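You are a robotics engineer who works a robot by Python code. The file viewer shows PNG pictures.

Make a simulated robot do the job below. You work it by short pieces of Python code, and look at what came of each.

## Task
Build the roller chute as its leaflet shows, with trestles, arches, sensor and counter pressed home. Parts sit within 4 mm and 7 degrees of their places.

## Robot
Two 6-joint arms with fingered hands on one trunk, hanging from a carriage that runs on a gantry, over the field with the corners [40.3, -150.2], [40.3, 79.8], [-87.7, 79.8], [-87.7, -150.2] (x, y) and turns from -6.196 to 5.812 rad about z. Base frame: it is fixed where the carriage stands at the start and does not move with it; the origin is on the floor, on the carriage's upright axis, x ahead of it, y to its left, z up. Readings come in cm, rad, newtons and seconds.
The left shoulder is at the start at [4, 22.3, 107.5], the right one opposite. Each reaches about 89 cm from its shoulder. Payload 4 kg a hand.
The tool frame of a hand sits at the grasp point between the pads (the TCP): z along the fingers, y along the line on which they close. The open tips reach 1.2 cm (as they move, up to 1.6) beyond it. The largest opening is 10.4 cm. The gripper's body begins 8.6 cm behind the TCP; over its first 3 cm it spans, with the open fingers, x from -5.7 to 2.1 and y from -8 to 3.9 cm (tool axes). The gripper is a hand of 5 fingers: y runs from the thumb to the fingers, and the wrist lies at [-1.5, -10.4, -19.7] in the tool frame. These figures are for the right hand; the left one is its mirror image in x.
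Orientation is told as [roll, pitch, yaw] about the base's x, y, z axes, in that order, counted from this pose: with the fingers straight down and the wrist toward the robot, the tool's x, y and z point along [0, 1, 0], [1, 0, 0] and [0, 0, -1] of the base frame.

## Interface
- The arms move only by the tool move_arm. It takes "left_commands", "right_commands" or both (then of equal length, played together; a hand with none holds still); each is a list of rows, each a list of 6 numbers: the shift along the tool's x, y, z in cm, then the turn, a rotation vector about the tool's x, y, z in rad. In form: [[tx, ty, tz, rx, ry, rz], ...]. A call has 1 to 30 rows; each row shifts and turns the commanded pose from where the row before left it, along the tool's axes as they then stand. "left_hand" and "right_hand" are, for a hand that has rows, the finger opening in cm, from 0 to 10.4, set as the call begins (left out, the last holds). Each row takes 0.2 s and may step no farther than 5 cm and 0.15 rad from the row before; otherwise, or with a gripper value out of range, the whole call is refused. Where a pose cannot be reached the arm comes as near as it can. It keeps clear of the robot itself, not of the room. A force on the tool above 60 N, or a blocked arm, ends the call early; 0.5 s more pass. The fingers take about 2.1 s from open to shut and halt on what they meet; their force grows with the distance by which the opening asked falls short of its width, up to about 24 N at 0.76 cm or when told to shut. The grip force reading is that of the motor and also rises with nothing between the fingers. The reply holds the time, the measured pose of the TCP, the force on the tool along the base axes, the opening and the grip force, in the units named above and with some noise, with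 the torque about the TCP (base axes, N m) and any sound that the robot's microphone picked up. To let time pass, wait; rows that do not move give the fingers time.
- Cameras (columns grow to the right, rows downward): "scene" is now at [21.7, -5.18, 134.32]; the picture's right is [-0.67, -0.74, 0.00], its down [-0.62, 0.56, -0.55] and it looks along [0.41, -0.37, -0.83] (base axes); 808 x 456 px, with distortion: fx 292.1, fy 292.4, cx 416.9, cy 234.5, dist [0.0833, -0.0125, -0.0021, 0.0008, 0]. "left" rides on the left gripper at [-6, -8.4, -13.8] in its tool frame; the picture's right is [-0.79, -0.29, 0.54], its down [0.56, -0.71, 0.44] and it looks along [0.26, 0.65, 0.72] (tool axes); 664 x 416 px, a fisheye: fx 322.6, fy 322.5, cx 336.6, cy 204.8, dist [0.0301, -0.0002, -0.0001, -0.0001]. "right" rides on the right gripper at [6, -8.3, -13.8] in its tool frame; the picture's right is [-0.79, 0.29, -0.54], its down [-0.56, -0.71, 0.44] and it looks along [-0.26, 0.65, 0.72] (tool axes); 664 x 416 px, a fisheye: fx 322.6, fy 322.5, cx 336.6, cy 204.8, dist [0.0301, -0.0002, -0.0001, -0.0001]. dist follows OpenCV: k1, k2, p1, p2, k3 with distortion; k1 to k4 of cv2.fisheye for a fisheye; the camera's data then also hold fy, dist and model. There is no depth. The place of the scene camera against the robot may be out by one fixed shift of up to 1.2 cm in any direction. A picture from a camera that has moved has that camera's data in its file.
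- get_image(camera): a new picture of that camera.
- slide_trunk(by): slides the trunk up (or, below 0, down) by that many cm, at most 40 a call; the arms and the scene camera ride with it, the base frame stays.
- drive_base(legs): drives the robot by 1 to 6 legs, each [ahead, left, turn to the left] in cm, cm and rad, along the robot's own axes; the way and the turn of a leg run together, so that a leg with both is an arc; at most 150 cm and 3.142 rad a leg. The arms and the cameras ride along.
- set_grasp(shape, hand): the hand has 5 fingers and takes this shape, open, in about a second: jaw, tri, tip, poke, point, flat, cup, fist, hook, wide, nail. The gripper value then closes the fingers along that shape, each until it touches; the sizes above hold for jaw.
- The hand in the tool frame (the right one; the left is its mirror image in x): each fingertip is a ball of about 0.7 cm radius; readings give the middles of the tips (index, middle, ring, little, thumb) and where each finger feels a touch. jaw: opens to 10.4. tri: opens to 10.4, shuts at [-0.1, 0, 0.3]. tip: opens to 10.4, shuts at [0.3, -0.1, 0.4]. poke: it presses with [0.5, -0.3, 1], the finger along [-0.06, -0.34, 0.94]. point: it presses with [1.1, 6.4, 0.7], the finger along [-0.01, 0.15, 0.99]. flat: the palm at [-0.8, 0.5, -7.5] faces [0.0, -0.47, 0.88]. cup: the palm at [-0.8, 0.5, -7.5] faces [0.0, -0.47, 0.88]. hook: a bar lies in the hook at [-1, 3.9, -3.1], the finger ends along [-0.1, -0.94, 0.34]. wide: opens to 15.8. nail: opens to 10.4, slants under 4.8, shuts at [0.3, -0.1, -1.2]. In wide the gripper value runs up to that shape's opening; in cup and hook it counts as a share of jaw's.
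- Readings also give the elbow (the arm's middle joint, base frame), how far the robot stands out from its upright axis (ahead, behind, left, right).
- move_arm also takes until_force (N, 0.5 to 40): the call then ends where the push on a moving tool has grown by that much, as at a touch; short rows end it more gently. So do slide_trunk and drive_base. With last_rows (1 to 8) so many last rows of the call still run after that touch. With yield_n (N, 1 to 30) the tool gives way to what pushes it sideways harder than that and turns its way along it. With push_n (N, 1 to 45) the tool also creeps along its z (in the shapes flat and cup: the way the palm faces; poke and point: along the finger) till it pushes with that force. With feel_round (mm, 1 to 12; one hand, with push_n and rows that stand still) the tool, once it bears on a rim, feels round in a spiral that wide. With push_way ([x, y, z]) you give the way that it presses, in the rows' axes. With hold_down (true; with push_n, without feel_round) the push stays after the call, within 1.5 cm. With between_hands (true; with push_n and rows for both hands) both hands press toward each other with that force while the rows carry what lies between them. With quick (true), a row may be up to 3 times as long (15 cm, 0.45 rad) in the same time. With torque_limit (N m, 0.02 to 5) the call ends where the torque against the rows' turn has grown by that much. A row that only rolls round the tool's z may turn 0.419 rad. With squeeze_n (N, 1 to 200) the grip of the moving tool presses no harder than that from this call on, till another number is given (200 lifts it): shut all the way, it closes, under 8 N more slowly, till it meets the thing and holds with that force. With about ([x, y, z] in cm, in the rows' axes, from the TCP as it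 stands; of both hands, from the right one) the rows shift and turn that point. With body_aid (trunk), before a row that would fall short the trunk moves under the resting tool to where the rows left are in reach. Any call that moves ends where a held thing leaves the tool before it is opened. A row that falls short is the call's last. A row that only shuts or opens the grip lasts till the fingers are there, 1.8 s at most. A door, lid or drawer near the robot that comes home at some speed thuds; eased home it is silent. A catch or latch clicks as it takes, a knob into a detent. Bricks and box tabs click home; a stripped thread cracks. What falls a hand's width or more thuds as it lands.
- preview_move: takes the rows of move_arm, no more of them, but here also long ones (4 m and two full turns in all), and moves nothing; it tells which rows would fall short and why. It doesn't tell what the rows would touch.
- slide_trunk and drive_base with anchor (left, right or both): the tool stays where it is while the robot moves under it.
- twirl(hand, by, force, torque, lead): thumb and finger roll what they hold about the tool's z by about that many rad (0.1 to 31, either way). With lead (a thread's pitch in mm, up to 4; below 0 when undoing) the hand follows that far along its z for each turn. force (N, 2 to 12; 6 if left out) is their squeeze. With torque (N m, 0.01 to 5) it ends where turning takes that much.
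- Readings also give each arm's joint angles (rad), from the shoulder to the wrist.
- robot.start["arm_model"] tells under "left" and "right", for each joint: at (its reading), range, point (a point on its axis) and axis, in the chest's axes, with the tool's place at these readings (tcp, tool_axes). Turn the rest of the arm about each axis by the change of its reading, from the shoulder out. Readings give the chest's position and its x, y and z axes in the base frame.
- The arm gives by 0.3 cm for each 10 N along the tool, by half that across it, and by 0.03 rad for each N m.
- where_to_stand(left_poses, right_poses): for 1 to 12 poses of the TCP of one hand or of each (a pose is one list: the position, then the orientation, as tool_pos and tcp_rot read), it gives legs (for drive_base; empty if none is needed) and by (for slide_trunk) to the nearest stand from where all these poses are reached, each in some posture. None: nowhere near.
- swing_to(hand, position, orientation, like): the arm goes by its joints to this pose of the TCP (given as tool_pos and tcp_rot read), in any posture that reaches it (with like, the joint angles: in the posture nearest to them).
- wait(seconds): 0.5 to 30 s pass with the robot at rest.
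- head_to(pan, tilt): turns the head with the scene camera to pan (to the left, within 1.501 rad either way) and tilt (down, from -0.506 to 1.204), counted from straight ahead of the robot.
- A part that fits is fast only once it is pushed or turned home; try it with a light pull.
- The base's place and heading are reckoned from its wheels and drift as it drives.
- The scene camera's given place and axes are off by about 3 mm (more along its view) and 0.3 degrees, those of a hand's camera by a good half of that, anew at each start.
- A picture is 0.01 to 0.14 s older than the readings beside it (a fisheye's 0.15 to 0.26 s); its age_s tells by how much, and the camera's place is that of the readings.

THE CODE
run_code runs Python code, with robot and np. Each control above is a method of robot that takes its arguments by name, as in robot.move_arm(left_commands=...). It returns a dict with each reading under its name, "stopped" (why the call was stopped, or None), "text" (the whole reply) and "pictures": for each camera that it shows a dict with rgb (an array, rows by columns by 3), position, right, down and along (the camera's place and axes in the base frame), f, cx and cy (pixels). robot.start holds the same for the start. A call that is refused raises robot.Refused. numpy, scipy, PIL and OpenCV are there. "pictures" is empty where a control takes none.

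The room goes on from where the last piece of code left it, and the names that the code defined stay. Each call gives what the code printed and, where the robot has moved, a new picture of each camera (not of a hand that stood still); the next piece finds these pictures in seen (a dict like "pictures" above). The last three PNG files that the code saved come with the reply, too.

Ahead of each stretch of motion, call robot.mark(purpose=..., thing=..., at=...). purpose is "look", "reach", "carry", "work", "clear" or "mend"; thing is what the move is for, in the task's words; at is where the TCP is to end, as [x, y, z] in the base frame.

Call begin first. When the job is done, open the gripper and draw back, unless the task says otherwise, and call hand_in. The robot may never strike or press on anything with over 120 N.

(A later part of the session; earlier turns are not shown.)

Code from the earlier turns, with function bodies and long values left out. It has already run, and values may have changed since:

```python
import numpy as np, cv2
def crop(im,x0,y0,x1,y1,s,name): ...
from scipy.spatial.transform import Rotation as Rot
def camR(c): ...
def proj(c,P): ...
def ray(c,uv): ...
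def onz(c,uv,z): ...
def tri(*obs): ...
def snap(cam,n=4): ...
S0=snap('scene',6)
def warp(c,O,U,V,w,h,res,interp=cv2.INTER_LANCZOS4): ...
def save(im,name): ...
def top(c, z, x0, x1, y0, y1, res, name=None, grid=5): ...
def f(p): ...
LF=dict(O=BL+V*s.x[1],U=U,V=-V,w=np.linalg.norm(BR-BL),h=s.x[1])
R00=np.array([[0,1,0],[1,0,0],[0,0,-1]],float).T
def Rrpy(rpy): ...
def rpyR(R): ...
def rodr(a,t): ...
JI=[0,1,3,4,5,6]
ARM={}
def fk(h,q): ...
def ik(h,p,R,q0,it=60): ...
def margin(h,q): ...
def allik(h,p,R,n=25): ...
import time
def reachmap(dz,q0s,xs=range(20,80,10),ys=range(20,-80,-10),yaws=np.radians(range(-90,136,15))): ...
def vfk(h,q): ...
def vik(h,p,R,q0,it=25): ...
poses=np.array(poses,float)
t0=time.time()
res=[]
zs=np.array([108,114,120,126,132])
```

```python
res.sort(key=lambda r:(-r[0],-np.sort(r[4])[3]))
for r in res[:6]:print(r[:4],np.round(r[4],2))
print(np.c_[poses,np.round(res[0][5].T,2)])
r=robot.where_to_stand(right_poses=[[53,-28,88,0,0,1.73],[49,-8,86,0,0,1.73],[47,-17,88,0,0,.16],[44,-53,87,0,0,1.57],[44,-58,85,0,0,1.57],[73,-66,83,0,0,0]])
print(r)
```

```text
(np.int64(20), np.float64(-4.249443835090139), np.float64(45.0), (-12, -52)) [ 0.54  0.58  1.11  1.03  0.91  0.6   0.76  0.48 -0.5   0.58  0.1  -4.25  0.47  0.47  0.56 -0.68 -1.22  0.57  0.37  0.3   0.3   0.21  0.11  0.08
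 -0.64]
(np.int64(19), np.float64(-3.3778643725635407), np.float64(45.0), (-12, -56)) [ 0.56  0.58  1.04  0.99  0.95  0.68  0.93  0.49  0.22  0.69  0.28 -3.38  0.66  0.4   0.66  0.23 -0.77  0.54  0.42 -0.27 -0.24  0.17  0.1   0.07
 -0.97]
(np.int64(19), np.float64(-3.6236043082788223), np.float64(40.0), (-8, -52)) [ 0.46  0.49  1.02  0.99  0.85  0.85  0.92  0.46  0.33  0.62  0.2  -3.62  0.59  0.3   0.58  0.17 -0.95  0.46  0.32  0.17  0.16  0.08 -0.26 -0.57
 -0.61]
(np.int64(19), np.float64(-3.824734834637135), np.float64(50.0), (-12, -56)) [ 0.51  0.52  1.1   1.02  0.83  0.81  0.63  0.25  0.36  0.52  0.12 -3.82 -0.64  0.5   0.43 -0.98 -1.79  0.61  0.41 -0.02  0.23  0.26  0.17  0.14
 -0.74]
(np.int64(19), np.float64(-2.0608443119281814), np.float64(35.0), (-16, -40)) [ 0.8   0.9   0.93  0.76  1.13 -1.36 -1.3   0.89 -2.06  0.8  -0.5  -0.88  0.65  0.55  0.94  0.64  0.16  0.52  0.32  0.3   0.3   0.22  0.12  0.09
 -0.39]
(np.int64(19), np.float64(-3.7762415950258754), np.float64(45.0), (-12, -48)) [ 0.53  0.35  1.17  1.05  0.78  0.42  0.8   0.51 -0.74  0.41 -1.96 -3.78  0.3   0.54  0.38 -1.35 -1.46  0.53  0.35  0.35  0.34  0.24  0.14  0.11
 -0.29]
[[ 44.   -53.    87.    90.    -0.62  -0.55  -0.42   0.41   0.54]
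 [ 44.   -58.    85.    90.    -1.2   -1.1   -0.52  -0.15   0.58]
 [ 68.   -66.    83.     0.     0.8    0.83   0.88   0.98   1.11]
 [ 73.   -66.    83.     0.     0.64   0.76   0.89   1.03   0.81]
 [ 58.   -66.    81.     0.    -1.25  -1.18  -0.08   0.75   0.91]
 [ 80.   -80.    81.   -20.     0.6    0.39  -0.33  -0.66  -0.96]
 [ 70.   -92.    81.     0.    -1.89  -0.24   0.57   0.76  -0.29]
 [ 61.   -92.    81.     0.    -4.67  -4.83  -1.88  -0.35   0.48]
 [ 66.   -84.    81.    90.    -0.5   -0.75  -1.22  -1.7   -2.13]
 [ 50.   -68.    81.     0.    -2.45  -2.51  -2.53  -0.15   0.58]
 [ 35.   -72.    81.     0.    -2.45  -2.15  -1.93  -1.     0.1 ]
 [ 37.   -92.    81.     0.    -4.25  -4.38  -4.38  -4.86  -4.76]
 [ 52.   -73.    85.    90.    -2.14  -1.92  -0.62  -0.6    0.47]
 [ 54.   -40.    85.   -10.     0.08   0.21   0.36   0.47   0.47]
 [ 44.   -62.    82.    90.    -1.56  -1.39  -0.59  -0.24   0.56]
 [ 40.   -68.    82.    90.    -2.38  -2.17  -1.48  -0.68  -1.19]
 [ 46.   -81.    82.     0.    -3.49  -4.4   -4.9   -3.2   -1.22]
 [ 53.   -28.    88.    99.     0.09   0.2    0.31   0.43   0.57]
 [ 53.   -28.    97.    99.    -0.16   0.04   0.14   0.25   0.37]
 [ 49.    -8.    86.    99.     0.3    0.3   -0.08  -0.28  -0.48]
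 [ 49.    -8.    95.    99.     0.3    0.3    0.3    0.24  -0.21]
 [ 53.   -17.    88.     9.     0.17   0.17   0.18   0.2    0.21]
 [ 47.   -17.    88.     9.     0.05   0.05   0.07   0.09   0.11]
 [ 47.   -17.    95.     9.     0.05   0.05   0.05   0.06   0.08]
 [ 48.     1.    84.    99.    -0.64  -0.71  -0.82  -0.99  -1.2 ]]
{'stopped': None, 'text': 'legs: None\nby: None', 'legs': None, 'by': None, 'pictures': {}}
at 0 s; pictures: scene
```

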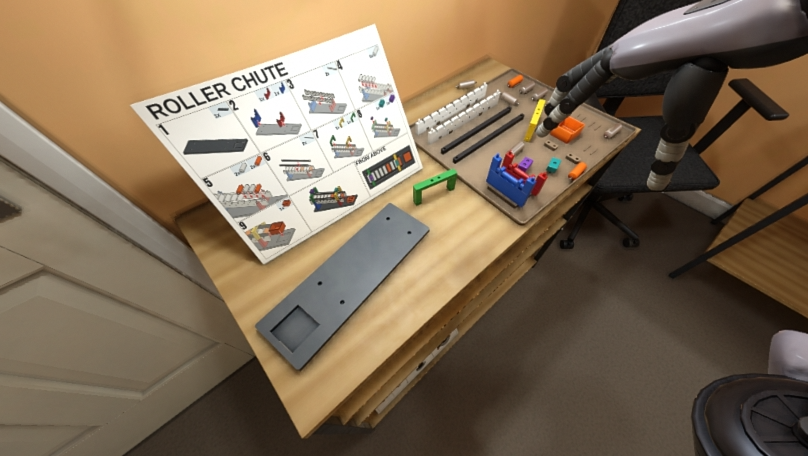

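```python
def natik(P,R):
    n=len(P);az=np.arctan2(P[:,1]+22,P[:,0]-4);yw=np.arctan2(R[:,1,1],R[:,0,1])
    bq=np.zeros((n,6));bs=np.full(n,-99.)
    d=(yw-az+np.pi)%(2*np.pi)-np.pi
    for var in range(3):
        q0=np.c_[[.4,0,.6][var]+0*yw,.3-np.clip(az,-1.5,0)*(.4+.2*var),[1.5,2,1][var]+0*yw,.3+d*[.5,.7,.9][var]+az*.3,-1.2+0*yw,-d*[0,.5,.8][var]]
        q,e,mg=vik('right',P,R,q0,40)
        sc=np.where((e<.1)&(q[:,4]<0),mg,np.where(e<.1,-1,-e/10-.01));m=sc>bs;bq[m]=q[m];bs[m]=sc[m]
    return bq,bs
poses=np.array([(44,-53,87,90),(44,-58,85,90),(68,-66,83,0),(73,-66,83,0),(58,-66,81,0),(50,-68,81,0),(35,-72,81,0),(52,-73,85,90),(54,-40,85,-10),(44,-62,82,90),(40,-68,82,90),(46,-81,82,0),
 (53,-28,88,99),(53,-28,98,99),(49,-8,84,99),(49,-8,95,99),(48.6,-5,86,99),(53,-17,88,9),(48,-17,88,9),(48,-17,95,9),(48,0,83,99)],float)
t0=time.time();res=[]
zs=np.array([116,122,128])
for th in np.radians([25,30,35,40,45]):
  Rb=rodr([0,0,1],th)
  stands=[(bx,by) for bx in (-16,-12,-8,-4) for by in (-40,-35,-30,-25,-20,-15)]
  P=np.array([ (p[:3]-[bx,by,z])@Rb for bx,by in stands for z in zs for p in poses])
  yw=np.tile(np.radians(poses[:,3])-th,len(stands)*len(zs))
  q,sc=natik(P,Rot.from_euler('z',yw[:,None]).as_matrix()@R00)
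  sc=sc.reshape(len(stands),len(zs),len(poses))
  for s_,a in zip(stands,sc):
    for z,b in zip(zs,a): res.append(((b>.12).sum(),b.min(),round(np.degrees(th)),s_,z,b))
res.sort(key=lambda r:(-r[0],-np.sort(r[5])[2]))
for r in res[:12]:print(*r[:5],'\n   ',np.round(r[5],2))
print(time.time()-t0)
```

```text
17 -1.988355591464012 30 (-16, -20) 128 
    [ 0.79  0.75 -0.82 -1.27  0.91  0.58 -0.97 -1.99  0.75  0.58  0.57  0.58  0.32  0.16  0.46  0.22  0.44  0.43  0.36  0.36  0.36]
16 -1.6057599088743486 25 (-16, -25) 128 
    [ 0.61  0.6  -0.53 -1.09  0.99  0.95 -0.43 -1.61  0.66  0.54  0.62  0.63  0.32  0.12  0.32  0.31  0.28  0.23  0.15  0.13 -0.25]
16 -0.946981793036189 30 (-12, -25) 128 
    [ 0.16  0.39  0.62 -0.57  0.95 -0.02 -0.95 -0.78  0.65  0.66  0.15 -0.43  0.31  0.15  0.37  0.21  0.32  0.27  0.17  0.15  0.25]
16 -1.93076084533442 25 (-12, -15) 128 
    [ 0.79  0.67 -0.76 -1.22  0.91  0.63 -0.9  -1.93  0.76  0.49  0.43  0.71  0.27  0.13  0.35  0.11  0.33  0.38  0.31  0.3   0.3 ]
16 -1.9836973165537068 25 (-16, -20) 128 
    [ 0.61  0.54 -0.86 -1.4   0.81  0.94 -0.93 -1.98  0.74  0.45  0.45  0.88  0.29  0.11  0.4   0.24  0.34  0.32  0.25  0.24  0.28]
16 -1.5625749397344 25 (-12, -20) 128 
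    [ 0.88  0.78 -0.35 -0.97  1.11  0.61 -1.07 -1.56  0.69  0.64  0.68  0.43  0.26  0.1   0.36  0.16  0.3   0.27  0.18  0.15  0.23]
16 -1.4833659025144887 30 (-16, -25) 128 
    [ 0.89  0.83 -0.48 -1.08  1.08  0.61 -1.26 -1.48  0.7   0.71  0.67  0.16  0.32  0.15  0.41  0.29  0.36  0.33  0.25  0.24 -0.04]
16 -1.4168551657584503 25 (-16, -20) 122 
    [ 0.65  0.59 -0.65 -1.23  1.04  0.61 -1.19 -1.42  0.58  0.48  0.54  0.17  0.18  0.01  0.35  0.13  0.34  0.31  0.24  0.23  0.26]
15 -2.5648406040907936 30 (-12, -30) 128 
    [ 0.72  0.66  0.83 -0.33  1.    0.36 -2.56  0.35  0.63  0.73 -0.28 -0.72  0.3   0.12  0.3   0.28  0.25  0.18  0.08  0.05  0.2 ]
15 -1.104227886909644 35 (-16, -35) 128 
    [ 0.77  0.74  0.67 -0.51  1.06  0.46 -1.1   0.39  0.64  0.77 -0.34 -0.66  0.38  0.19  0.37  0.36 -0.05  0.27  0.18  0.16 -0.45]
15 -1.7192033574280325 35 (-16, -30) 128 
    [ 0.56  0.47  0.31 -0.81  0.99  0.14 -1.72 -0.8   0.66  0.66  0.02 -0.5   0.36  0.2   0.43  0.34  0.39  0.34  0.26  0.25 -0.13]
15 -2.174170384997903 30 (-16, -30) 128 
    [ 0.83  0.85 -0.12 -0.8   1.19  0.71 -2.17 -0.83  0.66  0.78  0.65 -0.11  0.34  0.15  0.34  0.33  0.3   0.24  0.16  0.14 -0.34]
3.5441136360168457
at 0 s; pictures: none, as the robot has not moved
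```

```python
poses=np.array([(44,-53,87,90),(44,-53,97,90),(44,-58,85,90),(54,-40,85,-10),(44,-62,82,90),(40,-68,82,90),
 (53,-28,88,99),(53,-28,98,99),(49,-8,84,99),(49,-8,95,99),(48.6,-5,86,99),(53,-17,88,9),(48,-17,88,9),(48,-17,95,9),(48,0,83,99)],float)
t0=time.time();res=[]
zs=np.array([124,130,136])
for th in np.radians([10,15,20,25,30,35]):
  Rb=rodr([0,0,1],th)
  stands=[(bx,by) for bx in (-12,-8,-4,0) for by in (-25,-20,-15,-10,-5,0)]
  P=np.array([ (p[:3]-[bx,by,z])@Rb for bx,by in stands for z in zs for p in poses])
  yw=np.tile(np.radians(poses[:,3])-th,len(stands)*len(zs))
  q,sc=natik(P,Rot.from_euler('z',yw[:,None]).as_matrix()@R00)
  sc=sc.reshape(len(stands),len(zs),len(poses));q=q.reshape(len(stands),len(zs),len(poses),6)
  for s_,a,qq in zip(stands,sc,q):
    for z,b,q3 in zip(zs,a,qq): res.append(((b>.12).sum(),b.min(),round(np.degrees(th)),s_,z,b,q3))
res.sort(key=lambda r:-r[1])
for r in res[:10]:print(*r[:5],'\n   ',np.round(r[5],2))
print(res[0][6])
```

```text
12 0.05390702498242561 20 (-12, -20) 130 
    [0.57 0.63 0.54 0.65 0.47 0.5  0.27 0.08 0.27 0.23 0.22 0.17 0.09 0.05 0.16]
13 0.0 20 (-8, -20) 136 
    [0.7  0.79 0.65 0.61 0.58 0.58 0.35 0.15 0.24 0.21 0.19 0.14 0.05 0.   0.13]
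11 -0.02761013577579549 25 (-12, -25) 130 
    [ 0.8  -0.03  0.79  0.64  0.71  0.8   0.3   0.12  0.28  0.26  0.23  0.18  0.09  0.05  0.18]
14 -0.028769739082449793 25 (-12, -20) 136 
    [ 0.73  0.8   0.66  0.73  0.55  0.51  0.41  0.22  0.37  0.34  0.31  0.28  0.21  0.18 -0.03]
13 -0.04142140571709233 20 (-12, -15) 130 
    [ 0.55  0.62  0.46  0.78  0.38 -0.04  0.25  0.08  0.35  0.16  0.29  0.28  0.2   0.18  0.22]
13 -0.06316217612011646 20 (-12, -15) 124 
    [ 0.59  0.68  0.5   0.62  0.38  0.38  0.15 -0.06  0.27  0.04  0.26  0.26  0.18  0.16  0.2 ]
12 -0.07238717528134811 25 (-8, -25) 136 
    [ 0.86 -0.05  0.88  0.59  0.79  0.81  0.39  0.2   0.25  0.22  0.2   0.14  0.05 -0.07  0.15]
11 -0.08143594398633647 20 (-12, -20) 124 
    [ 0.6   0.66  0.57  0.59  0.5   0.57  0.15 -0.08  0.26  0.11  0.2   0.15  0.06  0.03  0.13]
10 -0.1063467902530202 15 (-8, -15) 130 
    [ 0.52  0.58  0.46  0.66  0.39  0.38  0.19  0.01  0.22  0.1   0.16  0.12  0.03 -0.11  0.09]
14 -0.18868826340788872 20 (-8, -15) 136 
    [ 0.67  0.78  0.58  0.74  0.48 -0.19  0.34  0.17  0.32  0.22  0.26  0.24  0.16  0.12  0.19]
[[ 0.088  0.97   1.483  1.59  -1.437 -1.325]
 [ 0.045  1.241  1.652  1.837 -1.378 -1.182]
 [ 0.122  0.979  1.291  1.613 -1.471 -1.499]
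 [ 0.249  0.246  1.559 -0.076 -1.245  0.535]
 [ 0.232  0.926  1.031  1.542 -1.534 -1.695]
 [ 0.102  1.04   0.968  1.703 -1.512 -1.83 ]
 [ 0.672  0.265  1.161  0.868 -1.739 -1.339]
 [ 0.735  0.304  1.37   0.954 -1.928 -1.137]
 [ 0.738 -0.132  0.944  0.523 -1.503 -1.286]
 [ 0.771 -0.15   1.236  0.52  -1.779 -1.114]
 [ 0.77  -0.185  0.938  0.479 -1.508 -1.243]
 [ 0.445 -0.228  1.406 -0.361 -1.225  0.235]
 [ 0.313 -0.312  1.587 -0.431 -1.264  0.185]
 [ 0.396 -0.348  1.706 -0.455 -1.452  0.121]
 [ 0.905 -0.245  0.571  0.468 -1.27  -1.294]]
at 0 s; pictures: none, as the robot has not moved
```

```python
LAST={'r':robot.start}
def upd(r):
    LAST['r']=r; return r
def show(r,keys=('t','stopped','right_tool_pos','right_tcp_rot','right_contact_force','right_torque','right_width','right_finger_force','robot x, y, heading','chest position')):
    print('; '.join('%s=%s'%(k.replace('right_',''),r.get(k)) for k in keys))
def drive_to(x,y,th):
    bx,by,bt=LAST['r']['robot x, y, heading']
    d=rodr([0,0,1],-bt)[:2,:2]@np.array([x-bx,y-by]);w=th-bt
    if abs(w)>1e-3:
        Vm=np.array([[np.sin(w),-(1-np.cos(w))],[1-np.cos(w),np.sin(w)]])/w; d=np.linalg.solve(Vm,d)
    return upd(robot.drive_base(legs=[[float(d[0]),float(d[1]),float(w)]]))
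robot.mark(purpose='reach',thing='blue trestle',at=[44,-53,100])
r=drive_to(-10,-12,0.42);print(r['text'])
r=upd(robot.head_to(pan=-0.9,tilt=0.98))
S1=snap('scene',4);R1=snap('right',6)
r=upd(robot.slide_trunk(by=24));show(r)
save(S1['rgb'],'a.png')
```

```text
t: 1.9
left_tool_pos: [26.97, 50.94, 99.16]
left_tcp_rot: [0.0, 0.0, 0.419]
left_contact_force: [0.6, -0.9, 0.1]
left_torque: [0.0, 0.0, -0.01]
left_width: 10.37
left_finger_force: 0.1
left_shape: jaw
left_fingertips: [[-1.11, 5.79, 0.29], [1.02, 5.92, 0.42], [3.1, 5.89, 0.03], [5.45, 5.52, -1.79], [-0.05, -5.86, 0.22]]
left_joint angles: [0.984, 0.463, 0.0, 1.665, 0.48, -1.993, 0.047]
left_elbow: [3.38, 35.18, 92.77]
right_tool_pos: [29.93, -33.18, 112.06]
right_tcp_rot: [0.002, 0.001, 0.419]
right_contact_force: [0.3, -0.1, 0.7]
right_torque: [0.03, -0.01, -0.02]
right_width: 10.38
right_finger_force: 0.1
right_shape: jaw
right_fingertips: [[1.13, 5.85, 0.38], [-0.95, 5.88, 0.32], [-3.14, 5.87, -0.03], [-5.47, 5.48, -1.81], [-0.02, -5.86, 0.22]]
right_joint angles: [0.927, 1.728, 0.0, 2.143, -1.288, 1.723, -2.569]
right_elbow: [14.51, -62.87, 113.09]
trunk travel left (down, up): [-40.8, 39.2]
robot x, y, heading: [-9.84, -11.98, 0.426]
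stands out: [66.8, 9.4, 48.7, 63.6]
chest position: [-9.87, -11.95, 107.5]
chest axes: [[0.9133, 0.4073, -0.0002], [-0.4073, 0.9133, -0.0001], [0.0001, 0.0002, 1.0]]
head pan, tilt: [-0.738, 0.988]
t=6.5; stopped=None; tool_pos=[29.9, -33.15, 136.06]; tcp_rot=[0.002, 0.001, 0.419]; contact_force=[-0.1, -0.4, -0.5]; torque=[0.01, 0.0, -0.01]; width=10.38; finger_force=0.1; robot x, y, heading=[-9.86, -12.01, 0.428]; chest position=[-9.82, -12.1, 131.49]
at 7 s; pictures: scene, right, left, a.png
```

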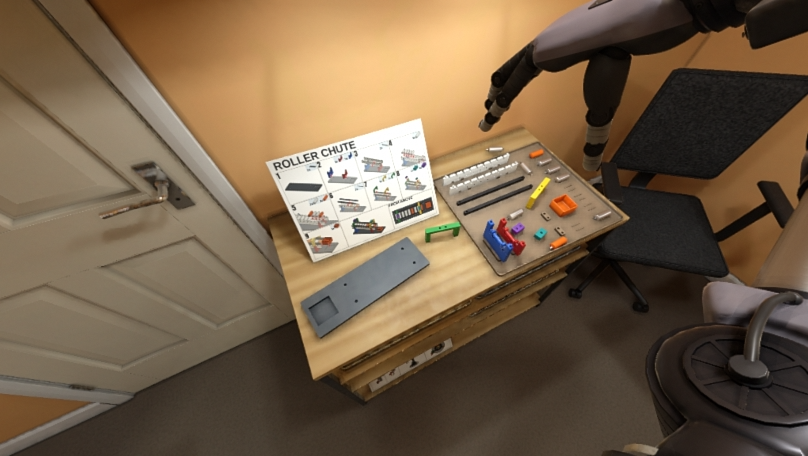

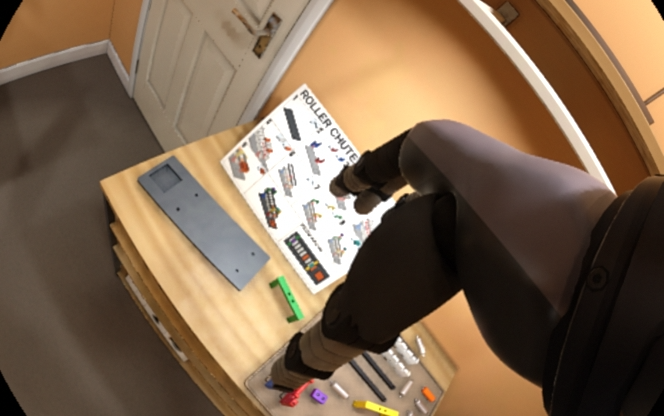

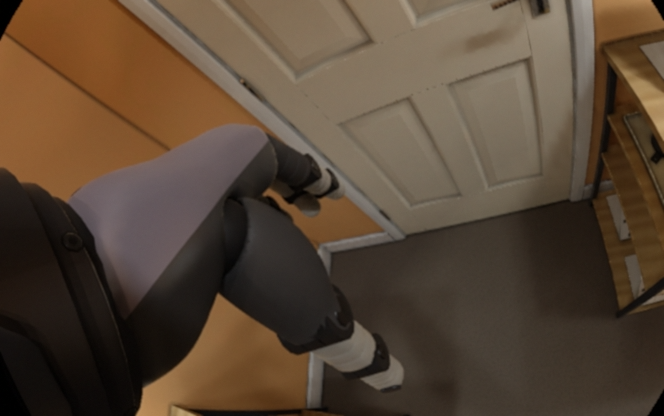

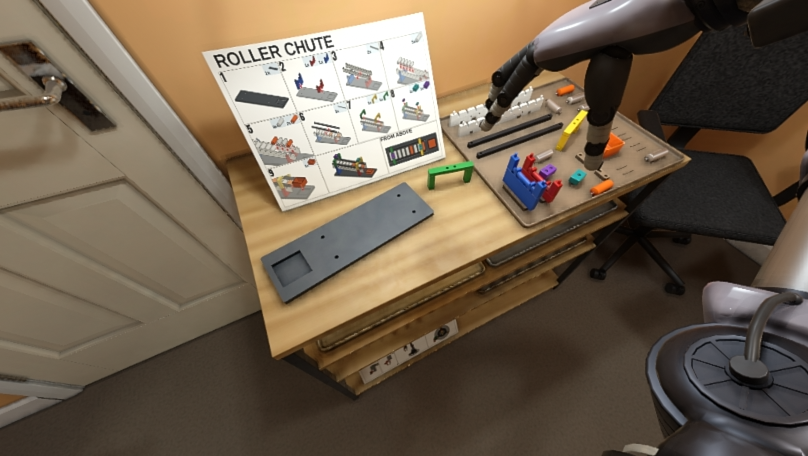

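```python
S2=snap('scene',4);R2=snap('right',6)
crop(S2['rgb'],430,120,640,285,6,'a.png')
crop(S1['rgb'],430,65,700,235,5,'b.png')
save(warp(S1,LF['O'],LF['U'],LF['V'],LF['w'],LF['h'],35),'c.png')
print(S1['position'],S2['position'])
```

```text
[ 11.67  -9.09 134.38] [ 11.67  -9.09 158.39]
at 7 s; pictures: a.png, b.png, c.png
```

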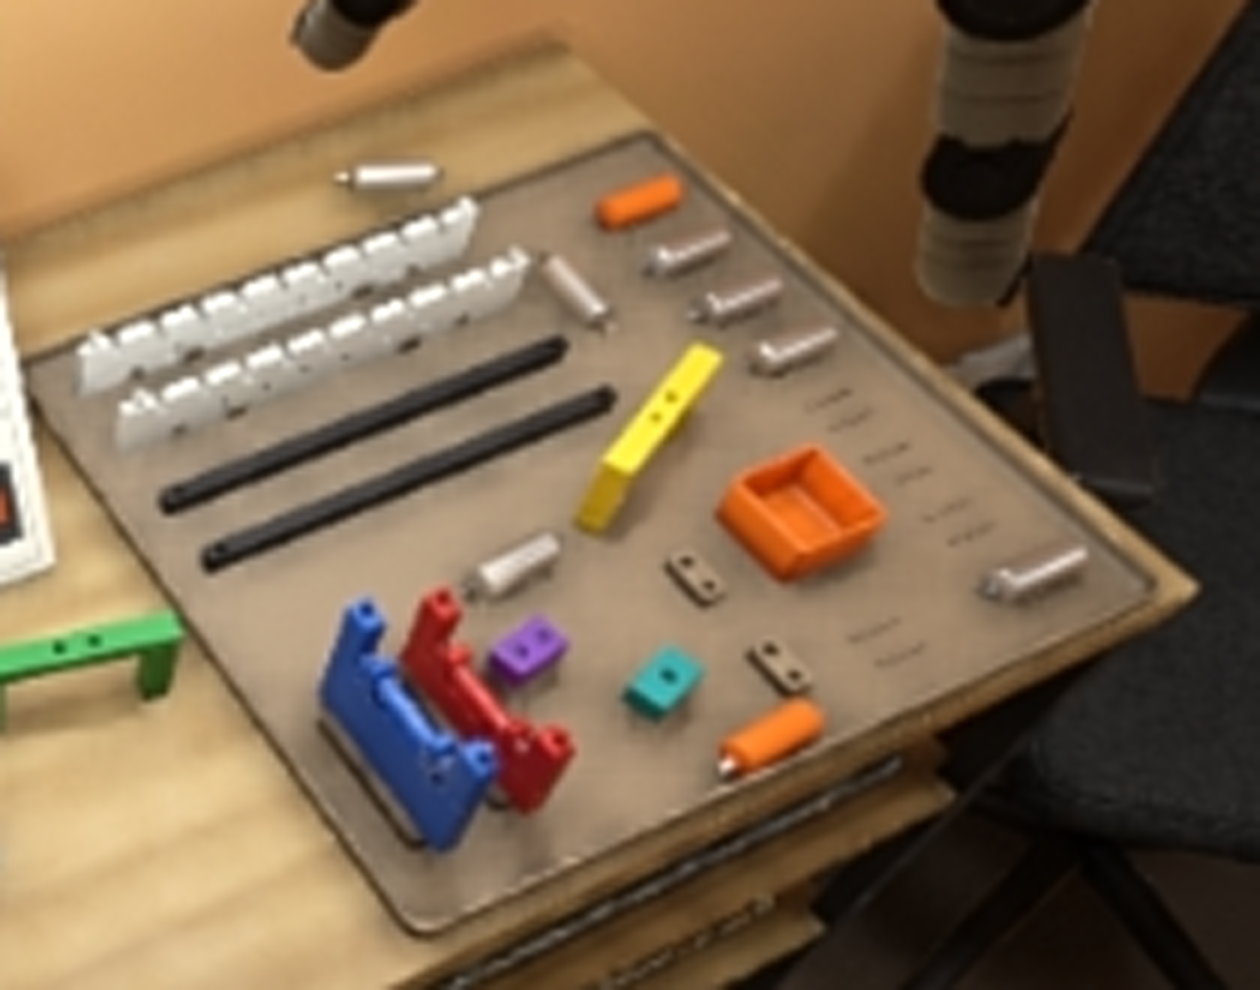

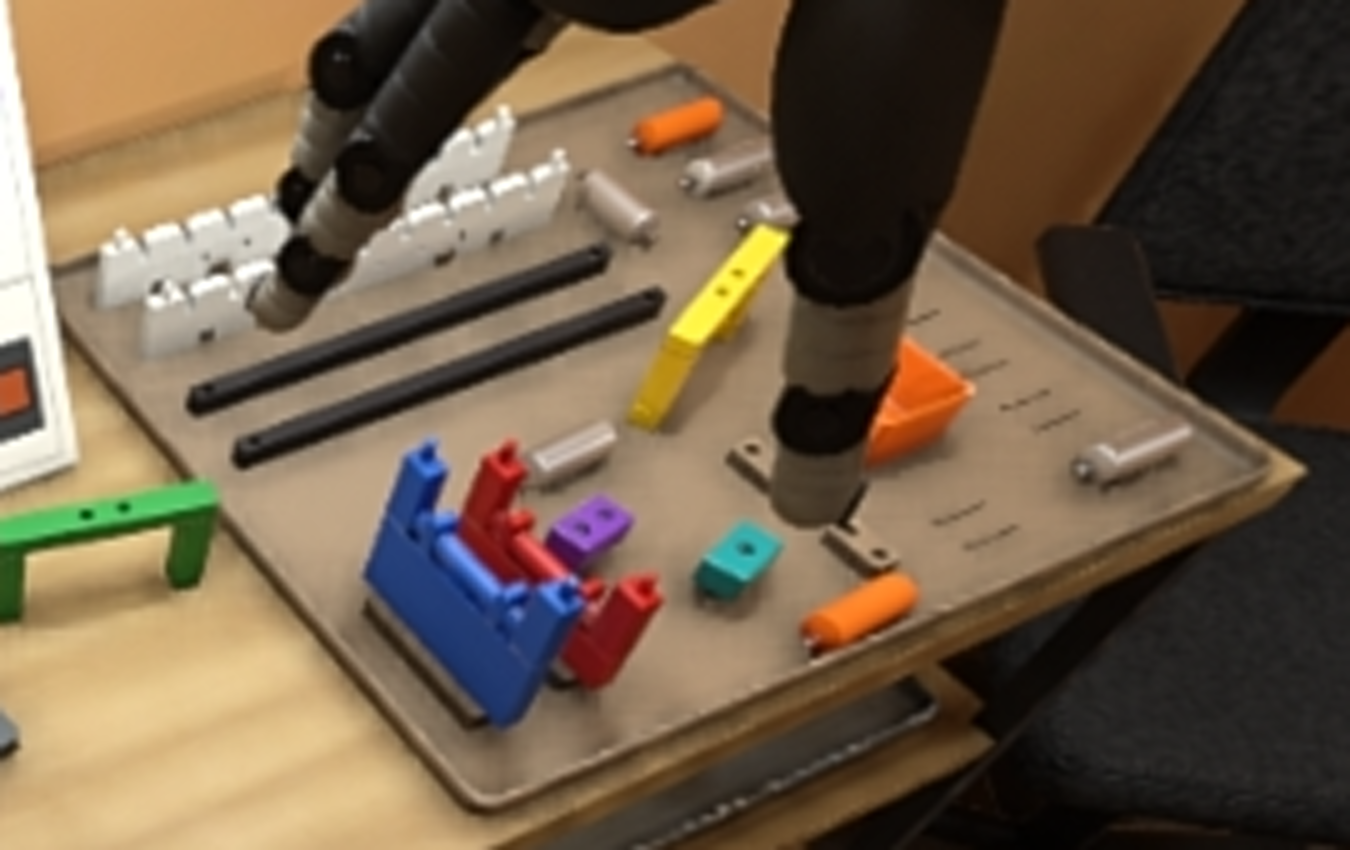

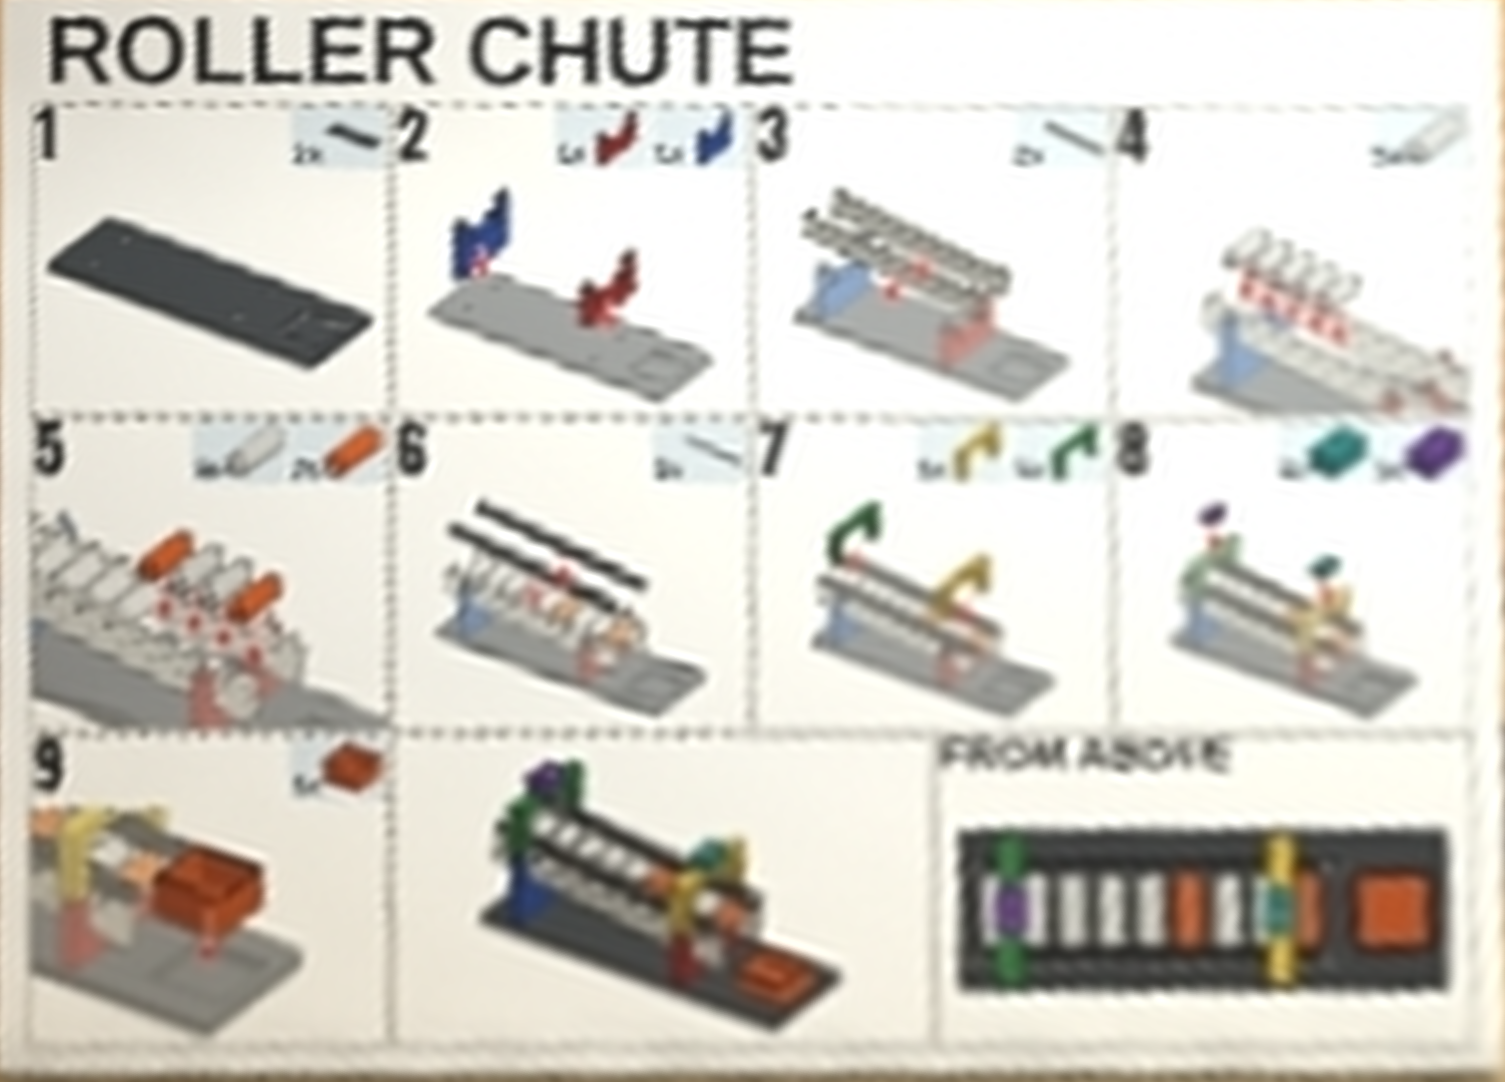

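```python
def c1(u,v):return (430+(u+.5)/5-.5,65+(v+.5)/5-.5)
def c2(u,v):return (430+(u+.5)/6-.5,120+(v+.5)/6-.5)
def c0(u,v):return (400+(u+.5)/5-.5,40+(v+.5)/5-.5)
for n,a,b,c in [('blue far peg',(490,572),(430,445),(367,603)),('blue near peg',(668,692),(570,585),(485,750)),('red far',(553,555),(510,445),(445,595)),('red near',(727,665),(650,580),(562,738)),
  ('yellow hole',(687,367),(722,292),(657,417)),('teal hole',(775,613),(746,549),(668,676)),('green hole',(160,701),(87,514),(60,647)),('guide hole',(222,547),(204,395),(178,493))]:
    print(n,tri((S0,c0(*a)),(S1,c1(*b)),(S2,c2(*c))))
def chest(r=None):
    r=r or LAST['r'];C=np.array(r['chest axes']).T;u,_,v=np.linalg.svd(C);return np.array(r['chest position']),u@v
def qnow(h='right'): return np.array(LAST['r'][h+'_joint angles'])[JI]
def natq(p,R):
    c,C=chest();q,s=natik(((np.array(p)-c)@C)[None],(C.T@R)[None]);return q[0],s[0]
for p,yw in [((48,-68,102),1.0),((45.5,-60,96),1.57),((44,-53,87),1.57),((53,-28,97),1.73),((53,-28,87),1.73),((49,-8,93),1.73),((49,-8,84),1.73)]:
    print(p,natq(p,Rrpy([0,0,yw])))
```

```text
blue far peg (array([ 46.457, -50.986,  90.925]), array([0.2, 0.5, 0.3]))
blue near peg (array([ 37.296, -50.874,  90.786]), array([0.1, 0.3, 0.3]))
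red far (array([ 46.146, -55.705,  89.172]), array([0.6, 0.5, 0.3]))
red near (array([ 36.936, -55.373,  89.258]), array([0.7, 0.5, 0.3]))
yellow hole (array([ 51.71 , -74.295,  86.868]), array([0.1, 0.1, 0.1]))
teal hole (array([ 39.36 , -65.971,  83.878]), array([0.2, 0.4, 0.2]))
green hole (array([ 53.533, -38.542,  86.587]), array([0.1, 0.3, 0.2]))
guide hole (array([ 62.178, -51.444,  82.215]), array([0.3, 0.3, 0.2]))
(48, -68, 102) (array([-0.352,  1.601,  0.885,  2.493, -1.214, -1.518]), np.float64(-0.2645355454593952))
(45.5, -60, 96) (array([-0.299,  1.501,  1.129,  2.302, -1.358, -1.787]), np.float64(0.5602795549627837))
(44, -53, 87) (array([-0.251,  1.267,  1.327,  2.019, -1.215, -1.628]), np.float64(0.792448604734022))
(53, -28, 97) (array([ 0.481,  0.652,  1.541,  1.286, -1.796, -1.107]), np.float64(0.2106815480545292))
(53, -28, 87) (array([ 0.437,  0.545,  1.325,  1.145, -1.672, -1.332]), np.float64(0.335552234888276))
(49, -8, 93) (array([ 0.529,  0.09 ,  1.556,  0.736, -1.832, -1.058]), np.float64(0.17492438962467993))
(49, -8, 84) (array([ 0.484,  0.075,  1.336,  0.693, -1.629, -1.228]), np.float64(0.37841125770212236))
at 7 s; pictures: none, as the robot has not moved
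```

```python
def ikw(p,R,q0=None,h='right'):
    c,C=chest();q,e=ik(h,C.T@(np.array(p,float)-c),C.T@R,qnow(h) if q0 is None else q0,100);return q,e,margin(h,q)
p1=[45,-63,100];yw1=1.3
q,e,m=ikw(p1,Rrpy([0,0,yw1]),[-0.299,1.501,1.129,2.302,-1.358,-1.787]);print(q,e,m)
if e<.05 and m>.15:
    robot.mark(purpose='reach',thing='blue trestle',at=p1)
    r=upd(robot.set_grasp(shape='tri',hand='right'));print(r['right_fingertips'])
    r=upd(robot.swing_to(hand='right',position=p1,orientation=[0,0,yw1],like=[float(v) for v in np.insert(q,2,0)]));print(r['text'])
    R3=snap('right',8);S3=snap('scene',3)
    save(cv2.resize(R3['rgb'],None,fx=2.2,fy=2.2,interpolation=cv2.INTER_CUBIC),'a.png')
```

```text
[-0.705  1.786  1.022  2.862 -1.126 -1.867] 5.113636119533538 4.440892098500626e-16
at 7 s; pictures: none, as the robot has not moved
```

```python
c,C=chest()
for p,yw in [((45,-63,100),1.3),((45,-60,98),1.57),((47,-61,98),1.57),((44,-57,95),1.57),((42,-51,87),1.57),((42,-51,96),1.57),((41.5,-55.5,85),1.57),((48,-40,97),1.65),((53,-28,96),1.73)]:
    print(p,yw)
    for q in allik('right',C.T@(np.array(p)-c),C.T@Rrpy([0,0,yw]),40):
        P,Q,pts,axs=fk('right',q);J=np.r_[np.cross(axs,P-pts).T,30*axs.T]
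        print('    ',q,round(margin('right',q),2),C@pts[2]+c,'smin %.1f'%np.linalg.svd(J)[1][-1])
```

```text
(45, -63, 100) 1.3
(45, -60, 98) 1.57
     [-0.374  1.415  0.837 -0.824  1.479  1.056] 0.53 [ 17.575 -61.523 125.408] smin 1.0
     [-0.672  1.543  0.889 -0.52   1.372  0.958] 0.48 [ 18.574 -61.521 128.864] smin 1.0
(47, -61, 98) 1.57
     [ 0.134  1.247  0.602 -1.306  1.706  1.058] 0.3 [ 20.297 -58.804 121.032] smin 2.9
     [-1.102  1.745  0.814 -0.046  1.359  0.759] 0.05 [ 22.844 -59.059 131.483] smin 3.1
     [-0.058  1.409  1.058  2.102 -1.521 -1.721] 0.49 [ 19.238 -60.746 125.782] smin 2.6
(44, -57, 95) 1.57
(42, -51, 87) 1.57
     [-0.337  1.177  1.075 -1.071  1.247  1.195] 0.76 [ 14.503 -60.463 118.018] smin 4.6
     [-0.446  1.391  1.462  2.179 -1.028 -1.637] 0.68 [ 16.791 -61.721 124.623] smin 3.5
(42, -51, 96) 1.57
(41.5, -55.5, 85) 1.57
     [-0.252  1.121  0.866 -1.122  1.356  1.05 ] 0.65 [ 14.824 -59.459 116.243] smin 4.8
     [-0.357  1.29   1.28   2.114 -1.171 -1.749] 0.75 [ 15.961 -61.229 121.506] smin 4.4
(48, -40, 97) 1.65
     [ 0.044  1.189  1.668  1.785 -1.383 -1.173] 0.62 [ 19.226 -58.532 118.821] smin 5.3
     [-0.917  1.898  1.412 -0.166  0.869  1.027] 0.23 [ 25.905 -56.265 135.806] smin 5.8
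     [ 0.126  1.075  1.231 -1.434  1.514  1.582] 0.49 [ 19.887 -56.409 115.627] smin 6.6
(53, -28, 96) 1.73
     [ 0.472  0.642  1.525  1.271 -1.785 -1.128] 0.22 [ 25.237 -43.435 108.318] smin 9.4
     [ 0.519  0.704  1.093 -1.886  1.707  1.618] 0.3 [ 26.29  -44.801 110.218] smin 9.7
at 7 s; pictures: none, as the robot has not moved
```

```python
def smin(q):
    P,Q,pts,axs=vfk('right',q);J=np.concatenate([np.cross(axs,P[:,None]-pts),30*axs],2);return np.linalg.svd(J,compute_uv=False)[:,-1]
xs=np.arange(65,34,-5);ys=np.arange(-10,-61,-10)
for cz in (124,132):
 for yw in (-30,0,45,75,100):
  print('chest',cz,'yaw',yw,'  y=',ys)
  P=np.array([(x,y,z-cz) for x in xs for y in ys for z in (82,96)],float)
  q,s=natik(P,np.tile(Rrpy([0,0,np.radians(yw)]),(len(P),1,1)));sm=smin(q)
  s=s.reshape(len(xs),len(ys),2).min(2);sm=sm.reshape(len(xs),len(ys),2).min(2)
  for i,x in enumerate(xs): print('  ',x,'  '.join('%.2f/%2.0f'%(a,b) if a>0.02 else '   -   ' for a,b in zip(s[i],sm[i])))
```

```text
chest 124 yaw -30   y= [-10 -20 -30 -40 -50 -60]
   65    -     0.12/12  0.35/12  0.47/12  0.57/ 9  0.49/ 3
   60    -     0.06/13  0.34/14  0.36/13  0.47/12  0.63/ 8
   55    -        -     0.25/12  0.27/11  0.41/10  0.60/ 9
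   50    -        -     0.18/10  0.19/ 8  0.44/ 7  0.72/ 5
   45    -        -     0.13/ 9  0.16/ 6     -        -   
   40    -        -     0.08/ 7  0.08/ 3     -        -   
   35    -        -        -        -        -        -   
chest 124 yaw 0   y= [-10 -20 -30 -40 -50 -60]
   65    -     0.22/13  0.43/13  0.49/11  0.60/ 8     -   
   60    -     0.18/13  0.33/13  0.41/12  0.55/10  0.66/ 6
   55    -     0.13/11  0.24/10  0.38/10  0.59/ 8  0.70/ 7
   50    -     0.07/10  0.17/ 8  0.41/ 7  0.58/ 5  0.87/ 4
   45    -        -     0.12/ 6  0.23/ 3     -        -   
   40    -        -        -        -        -        -   
   35    -        -        -        -        -        -   
chest 124 yaw 45   y= [-10 -20 -30 -40 -50 -60]
   65 0.18/11  0.30/11  0.32/ 9  0.36/ 5     -        -   
   60 0.13/13  0.19/13  0.24/12  0.32/ 9  0.35/ 4     -   
   55 0.07/11  0.10/11  0.22/11  0.36/10  0.39/ 7     -   
   50    -     0.03/ 8  0.26/ 9  0.50/ 8  0.55/ 7  0.40/ 4
   45    -        -     0.26/ 6  0.44/ 4  0.73/ 2  0.64/ 4
   40    -        -     0.10/ 3     -        -        -   
   35    -        -        -        -        -        -   
chest 124 yaw 75   y= [-10 -20 -30 -40 -50 -60]
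   65 0.21/ 6  0.16/ 6  0.16/ 1     -        -        -   
   60 0.07/11  0.04/10  0.06/ 8  0.08/ 4     -        -   
   55    -        -     0.03/11  0.07/ 8  0.05/ 0     -   
   50    -        -     0.07/10  0.15/ 9  0.10/ 6     -   
   45    -        -     0.20/ 8  0.35/ 7  0.28/ 7  0.05/ 2
   40    -        -     0.28/ 6  0.50/ 3  0.54/ 3  0.25/ 5
   35    -        -     0.13/ 1     -        -        -   
chest 124 yaw 100   y= [-10 -20 -30 -40 -50 -60]
   65    -        -        -        -        -        -   
   60    -        -        -        -        -        -   
   55    -        -        -        -        -        -   
   50    -        -        -        -        -        -   
   45    -        -        -        -        -        -   
   40    -        -     0.04/ 8  0.15/ 7  0.05/ 6     -   
   35    -        -     0.21/ 6  0.37/ 3  0.31/ 2  0.04/ 4
chest 132 yaw -30   y= [-10 -20 -30 -40 -50 -60]
   65    -     0.13/ 9  0.35/10  0.54/ 9  0.62/ 6     -   
   60    -     0.09/11  0.34/12  0.56/12  0.67/10  0.60/ 5
   55    -     0.02/12  0.33/13  0.49/13  0.61/12  0.78/ 9
   50    -        -     0.32/12  0.43/11  0.61/ 9  0.83/ 8
   45    -        -     0.30/10  0.38/ 8  0.49/ 6  0.71/ 3
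   40    -        -     0.23/ 9  0.23/ 6     -        -   
   35    -        -     0.09/ 7  0.09/ 3     -        -   
chest 132 yaw 0   y= [-10 -20 -30 -40 -50 -60]
   65    -     0.23/11  0.46/11  0.64/ 9  0.51/ 3     -   
   60    -     0.20/13  0.47/14  0.61/12  0.73/ 8     -   
   55    -     0.16/13  0.47/12  0.58/11  0.75/10  0.85/ 6
   50    -     0.10/11  0.42/10  0.52/ 9  0.69/ 8  0.98/ 7
   45    -     0.04/ 9  0.29/ 8  0.35/ 6  0.54/ 2     -   
   40    -        -     0.14/ 6  0.22/ 2     -        -   
   35    -        -        -        -        -        -   
chest 132 yaw 45   y= [-10 -20 -30 -40 -50 -60]
   65 0.19/ 8  0.41/ 8  0.48/ 6     -        -        -   
   60 0.15/12  0.37/12  0.41/10  0.46/ 6     -        -   
   55 0.10/13  0.30/12  0.38/12  0.49/ 9  0.51/ 5     -   
   50 0.03/11  0.24/10  0.40/10  0.59/ 9  0.63/ 8     -   
   45    -     0.20/ 8  0.37/ 8  0.53/ 6  0.81/ 5  0.67/ 4
   40    -     0.17/ 7  0.21/ 6     -        -     0.80/ 3
   35    -     0.02/ 5  0.08/ 2     -        -        -   
chest 132 yaw 75   y= [-10 -20 -30 -40 -50 -60]
   65    -        -        -        -        -        -   
   60 0.23/ 8  0.20/ 7  0.20/ 4     -        -        -   
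   55 0.13/12  0.12/11  0.16/ 9  0.19/ 5     -        -   
   50 0.03/11  0.07/11  0.18/11  0.24/ 8  0.20/ 2     -   
   45    -     0.05/ 9  0.26/10  0.39/ 8  0.33/ 6     -   
   40    -     0.05/ 8  0.37/ 7  0.57/ 6  0.52/ 5  0.29/ 0
   35    -     0.10/ 6  0.22/ 5     -        -     0.43/ 4
chest 132 yaw 100   y= [-10 -20 -30 -40 -50 -60]
   65    -        -        -        -        -        -   
   60    -        -        -        -        -        -   
   55    -        -        -        -        -        -   
   50    -        -        -        -        -        -   
   45    -        -        -        -        -        -   
   40    -        -     0.06/ 9  0.17/ 8  0.10/ 6     -   
   35    -        -     0.23/ 7  0.32/ 5  0.28/ 5  0.07/ 2
at 7 s; pictures: none, as the robot has not moved
```

```python
HD=0.70
def base_now():
    c,C=chest();return c[0],c[1],np.arctan2(C[1,0],C[0,0])
def drive_to(x,y,th=HD):
    bx,by,bt=base_now()
    d=rodr([0,0,1],-bt)[:2,:2]@np.array([x-bx,y-by]);w=th-bt
    if abs(w)>2e-2:
        Vm=np.array([[np.sin(w),-(1-np.cos(w))],[1-np.cos(w),np.sin(w)]])/w; d=np.linalg.solve(Vm,d)
    else: w=0.
    return upd(robot.drive_base(legs=[[float(d[0]),float(d[1]),float(w)]]))
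def check(base,ps,cz=None):
    cz=cz or chest()[0][2];C=rodr([0,0,1],HD);c=np.array([base[0],base[1],cz])
    P=np.array([(np.array(p[:3])-c)@C for p in ps]);R=np.array([C.T@Rrpy([0,0,p[3]]) for p in ps])
    q,s=natik(P,R);sm=smin(q)
    for a,b,d,e in zip(ps,q,s,sm):print(a,b,'margin %.2f smin %.1f'%(d,e))
    return q
q=check((-22,-58),[(46,-63,100,1.3),(44,-57,96,1.57),(42,-51,87,1.57),(42,-51,96,1.57),(41.5,-55.5,85,1.57)])
p1=[46,-63,100];yw1=1.3
robot.mark(purpose='reach',thing='blue trestle',at=p1)
r=drive_to(-22,-58);show(r)
q,e,m=ikw(p1,Rrpy([0,0,yw1]),q[0]);print(q,e,m)
if e<.05 and m>.15:
    r=upd(robot.set_grasp(shape='tri',hand='right'));print(r['right_fingertips'])
    r=upd(robot.swing_to(hand='right',position=p1,orientation=[0,0,yw1],like=[float(v) for v in np.insert(q,2,0)]));print(r['text'])
    R3=snap('right',8);S3=snap('scene',3)
    save(cv2.resize(R3['rgb'],None,fx=2.2,fy=2.2,interpolation=cv2.INTER_CUBIC),'a.png')
```

```text
(46, -63, 100, 1.3) [ 0.13   1.064  1.797  1.352 -1.211 -0.413] margin 0.72 smin 6.0
(44, -57, 96, 1.57) [ 0.31   0.743  1.688  1.213 -1.485 -0.713] margin 0.52 smin 9.3
(42, -51, 87, 1.57) [ 0.327  0.456  1.534  0.941 -1.438 -0.846] margin 0.57 smin 11.7
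(42, -51, 96, 1.57) [ 0.383  0.542  1.716  1.018 -1.586 -0.666] margin 0.42 smin 10.9
(41.5, -55.5, 85, 1.57) [ 0.219  0.562  1.559  1.053 -1.358 -0.877] margin 0.65 smin 11.2
t=9.5; stopped=None; tool_pos=[21.8, -66.51, 136.01]; tcp_rot=[0.0, -0.001, 0.705]; contact_force=[0.0, -0.3, 0.6]; torque=[-0.01, -0.02, 0.02]; width=10.38; finger_force=0.0; robot x, y, heading=[-21.96, -57.14, 0.702]; chest position=[-22.19, -57.33, 131.47]
[ 0.095  1.115  1.793  1.397 -1.164 -0.421] 0.0003231469422056775 0.7204158008049342
[[1.13, 5.85, 0.38], [-0.95, 5.88, 0.32], [-2.59, -0.7, -5.22], [-4.2, -0.96, -5.72], [-0.02, -5.86, 0.22]]
t: 15.3
left_tool_pos: [-4.69, 13.41, 123.08]
left_tcp_rot: [0.0, 0.001, 0.706]
left_contact_force: [-0.1, -0.1, 0.7]
left_torque: [0.03, 0.0, 0.0]
left_width: 10.37
left_finger_force: 0.1
left_shape: jaw
left_fingertips: [[-1.11, 5.79, 0.29], [1.02, 5.92, 0.42], [3.1, 5.89, 0.03], [5.45, 5.52, -1.79], [-0.05, -5.86, 0.22]]
left_joint angles: [0.988, 0.463, 0.0, 1.663, 0.478, -1.997, 0.045]
left_elbow: [-22.5, -8.56, 117.23]
right_tool_pos: [45.94, -63.09, 99.9]
right_tcp_rot: [-0.004, 0.003, 1.3]
right_contact_force: [-0.3, 0.0, 0.2]
right_torque: [0.01, 0.03, -0.02]
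right_width: 10.4
right_finger_force: 0.1
right_shape: tri
right_fingertips: [[1.13, 5.85, 0.38], [-0.95, 5.88, 0.32], [-2.65, -0.71, -5.44], [-4.22, -0.97, -6.27], [-0.02, -5.95, 0.14]]
right_joint angles: [0.098, 1.117, 0.0, 1.798, 1.393, -1.169, -0.415]
right_elbow: [18.66, -92.29, 116.53]
trunk travel left (down, up): [-64.8, 15.2]
robot x, y, heading: [-21.97, -57.19, 0.702]
stands out: [66.8, 9.4, 48.7, 60.4]
chest position: [-22.18, -57.49, 131.24]
chest axes: [[0.7615, 0.6482, 0.0001], [-0.6482, 0.7615, 0.0001], [0.0, -0.0001, 1.0]]
head pan, tilt: [-0.899, 0.981]
at 15 s; pictures: scene, right, left, a.png
```

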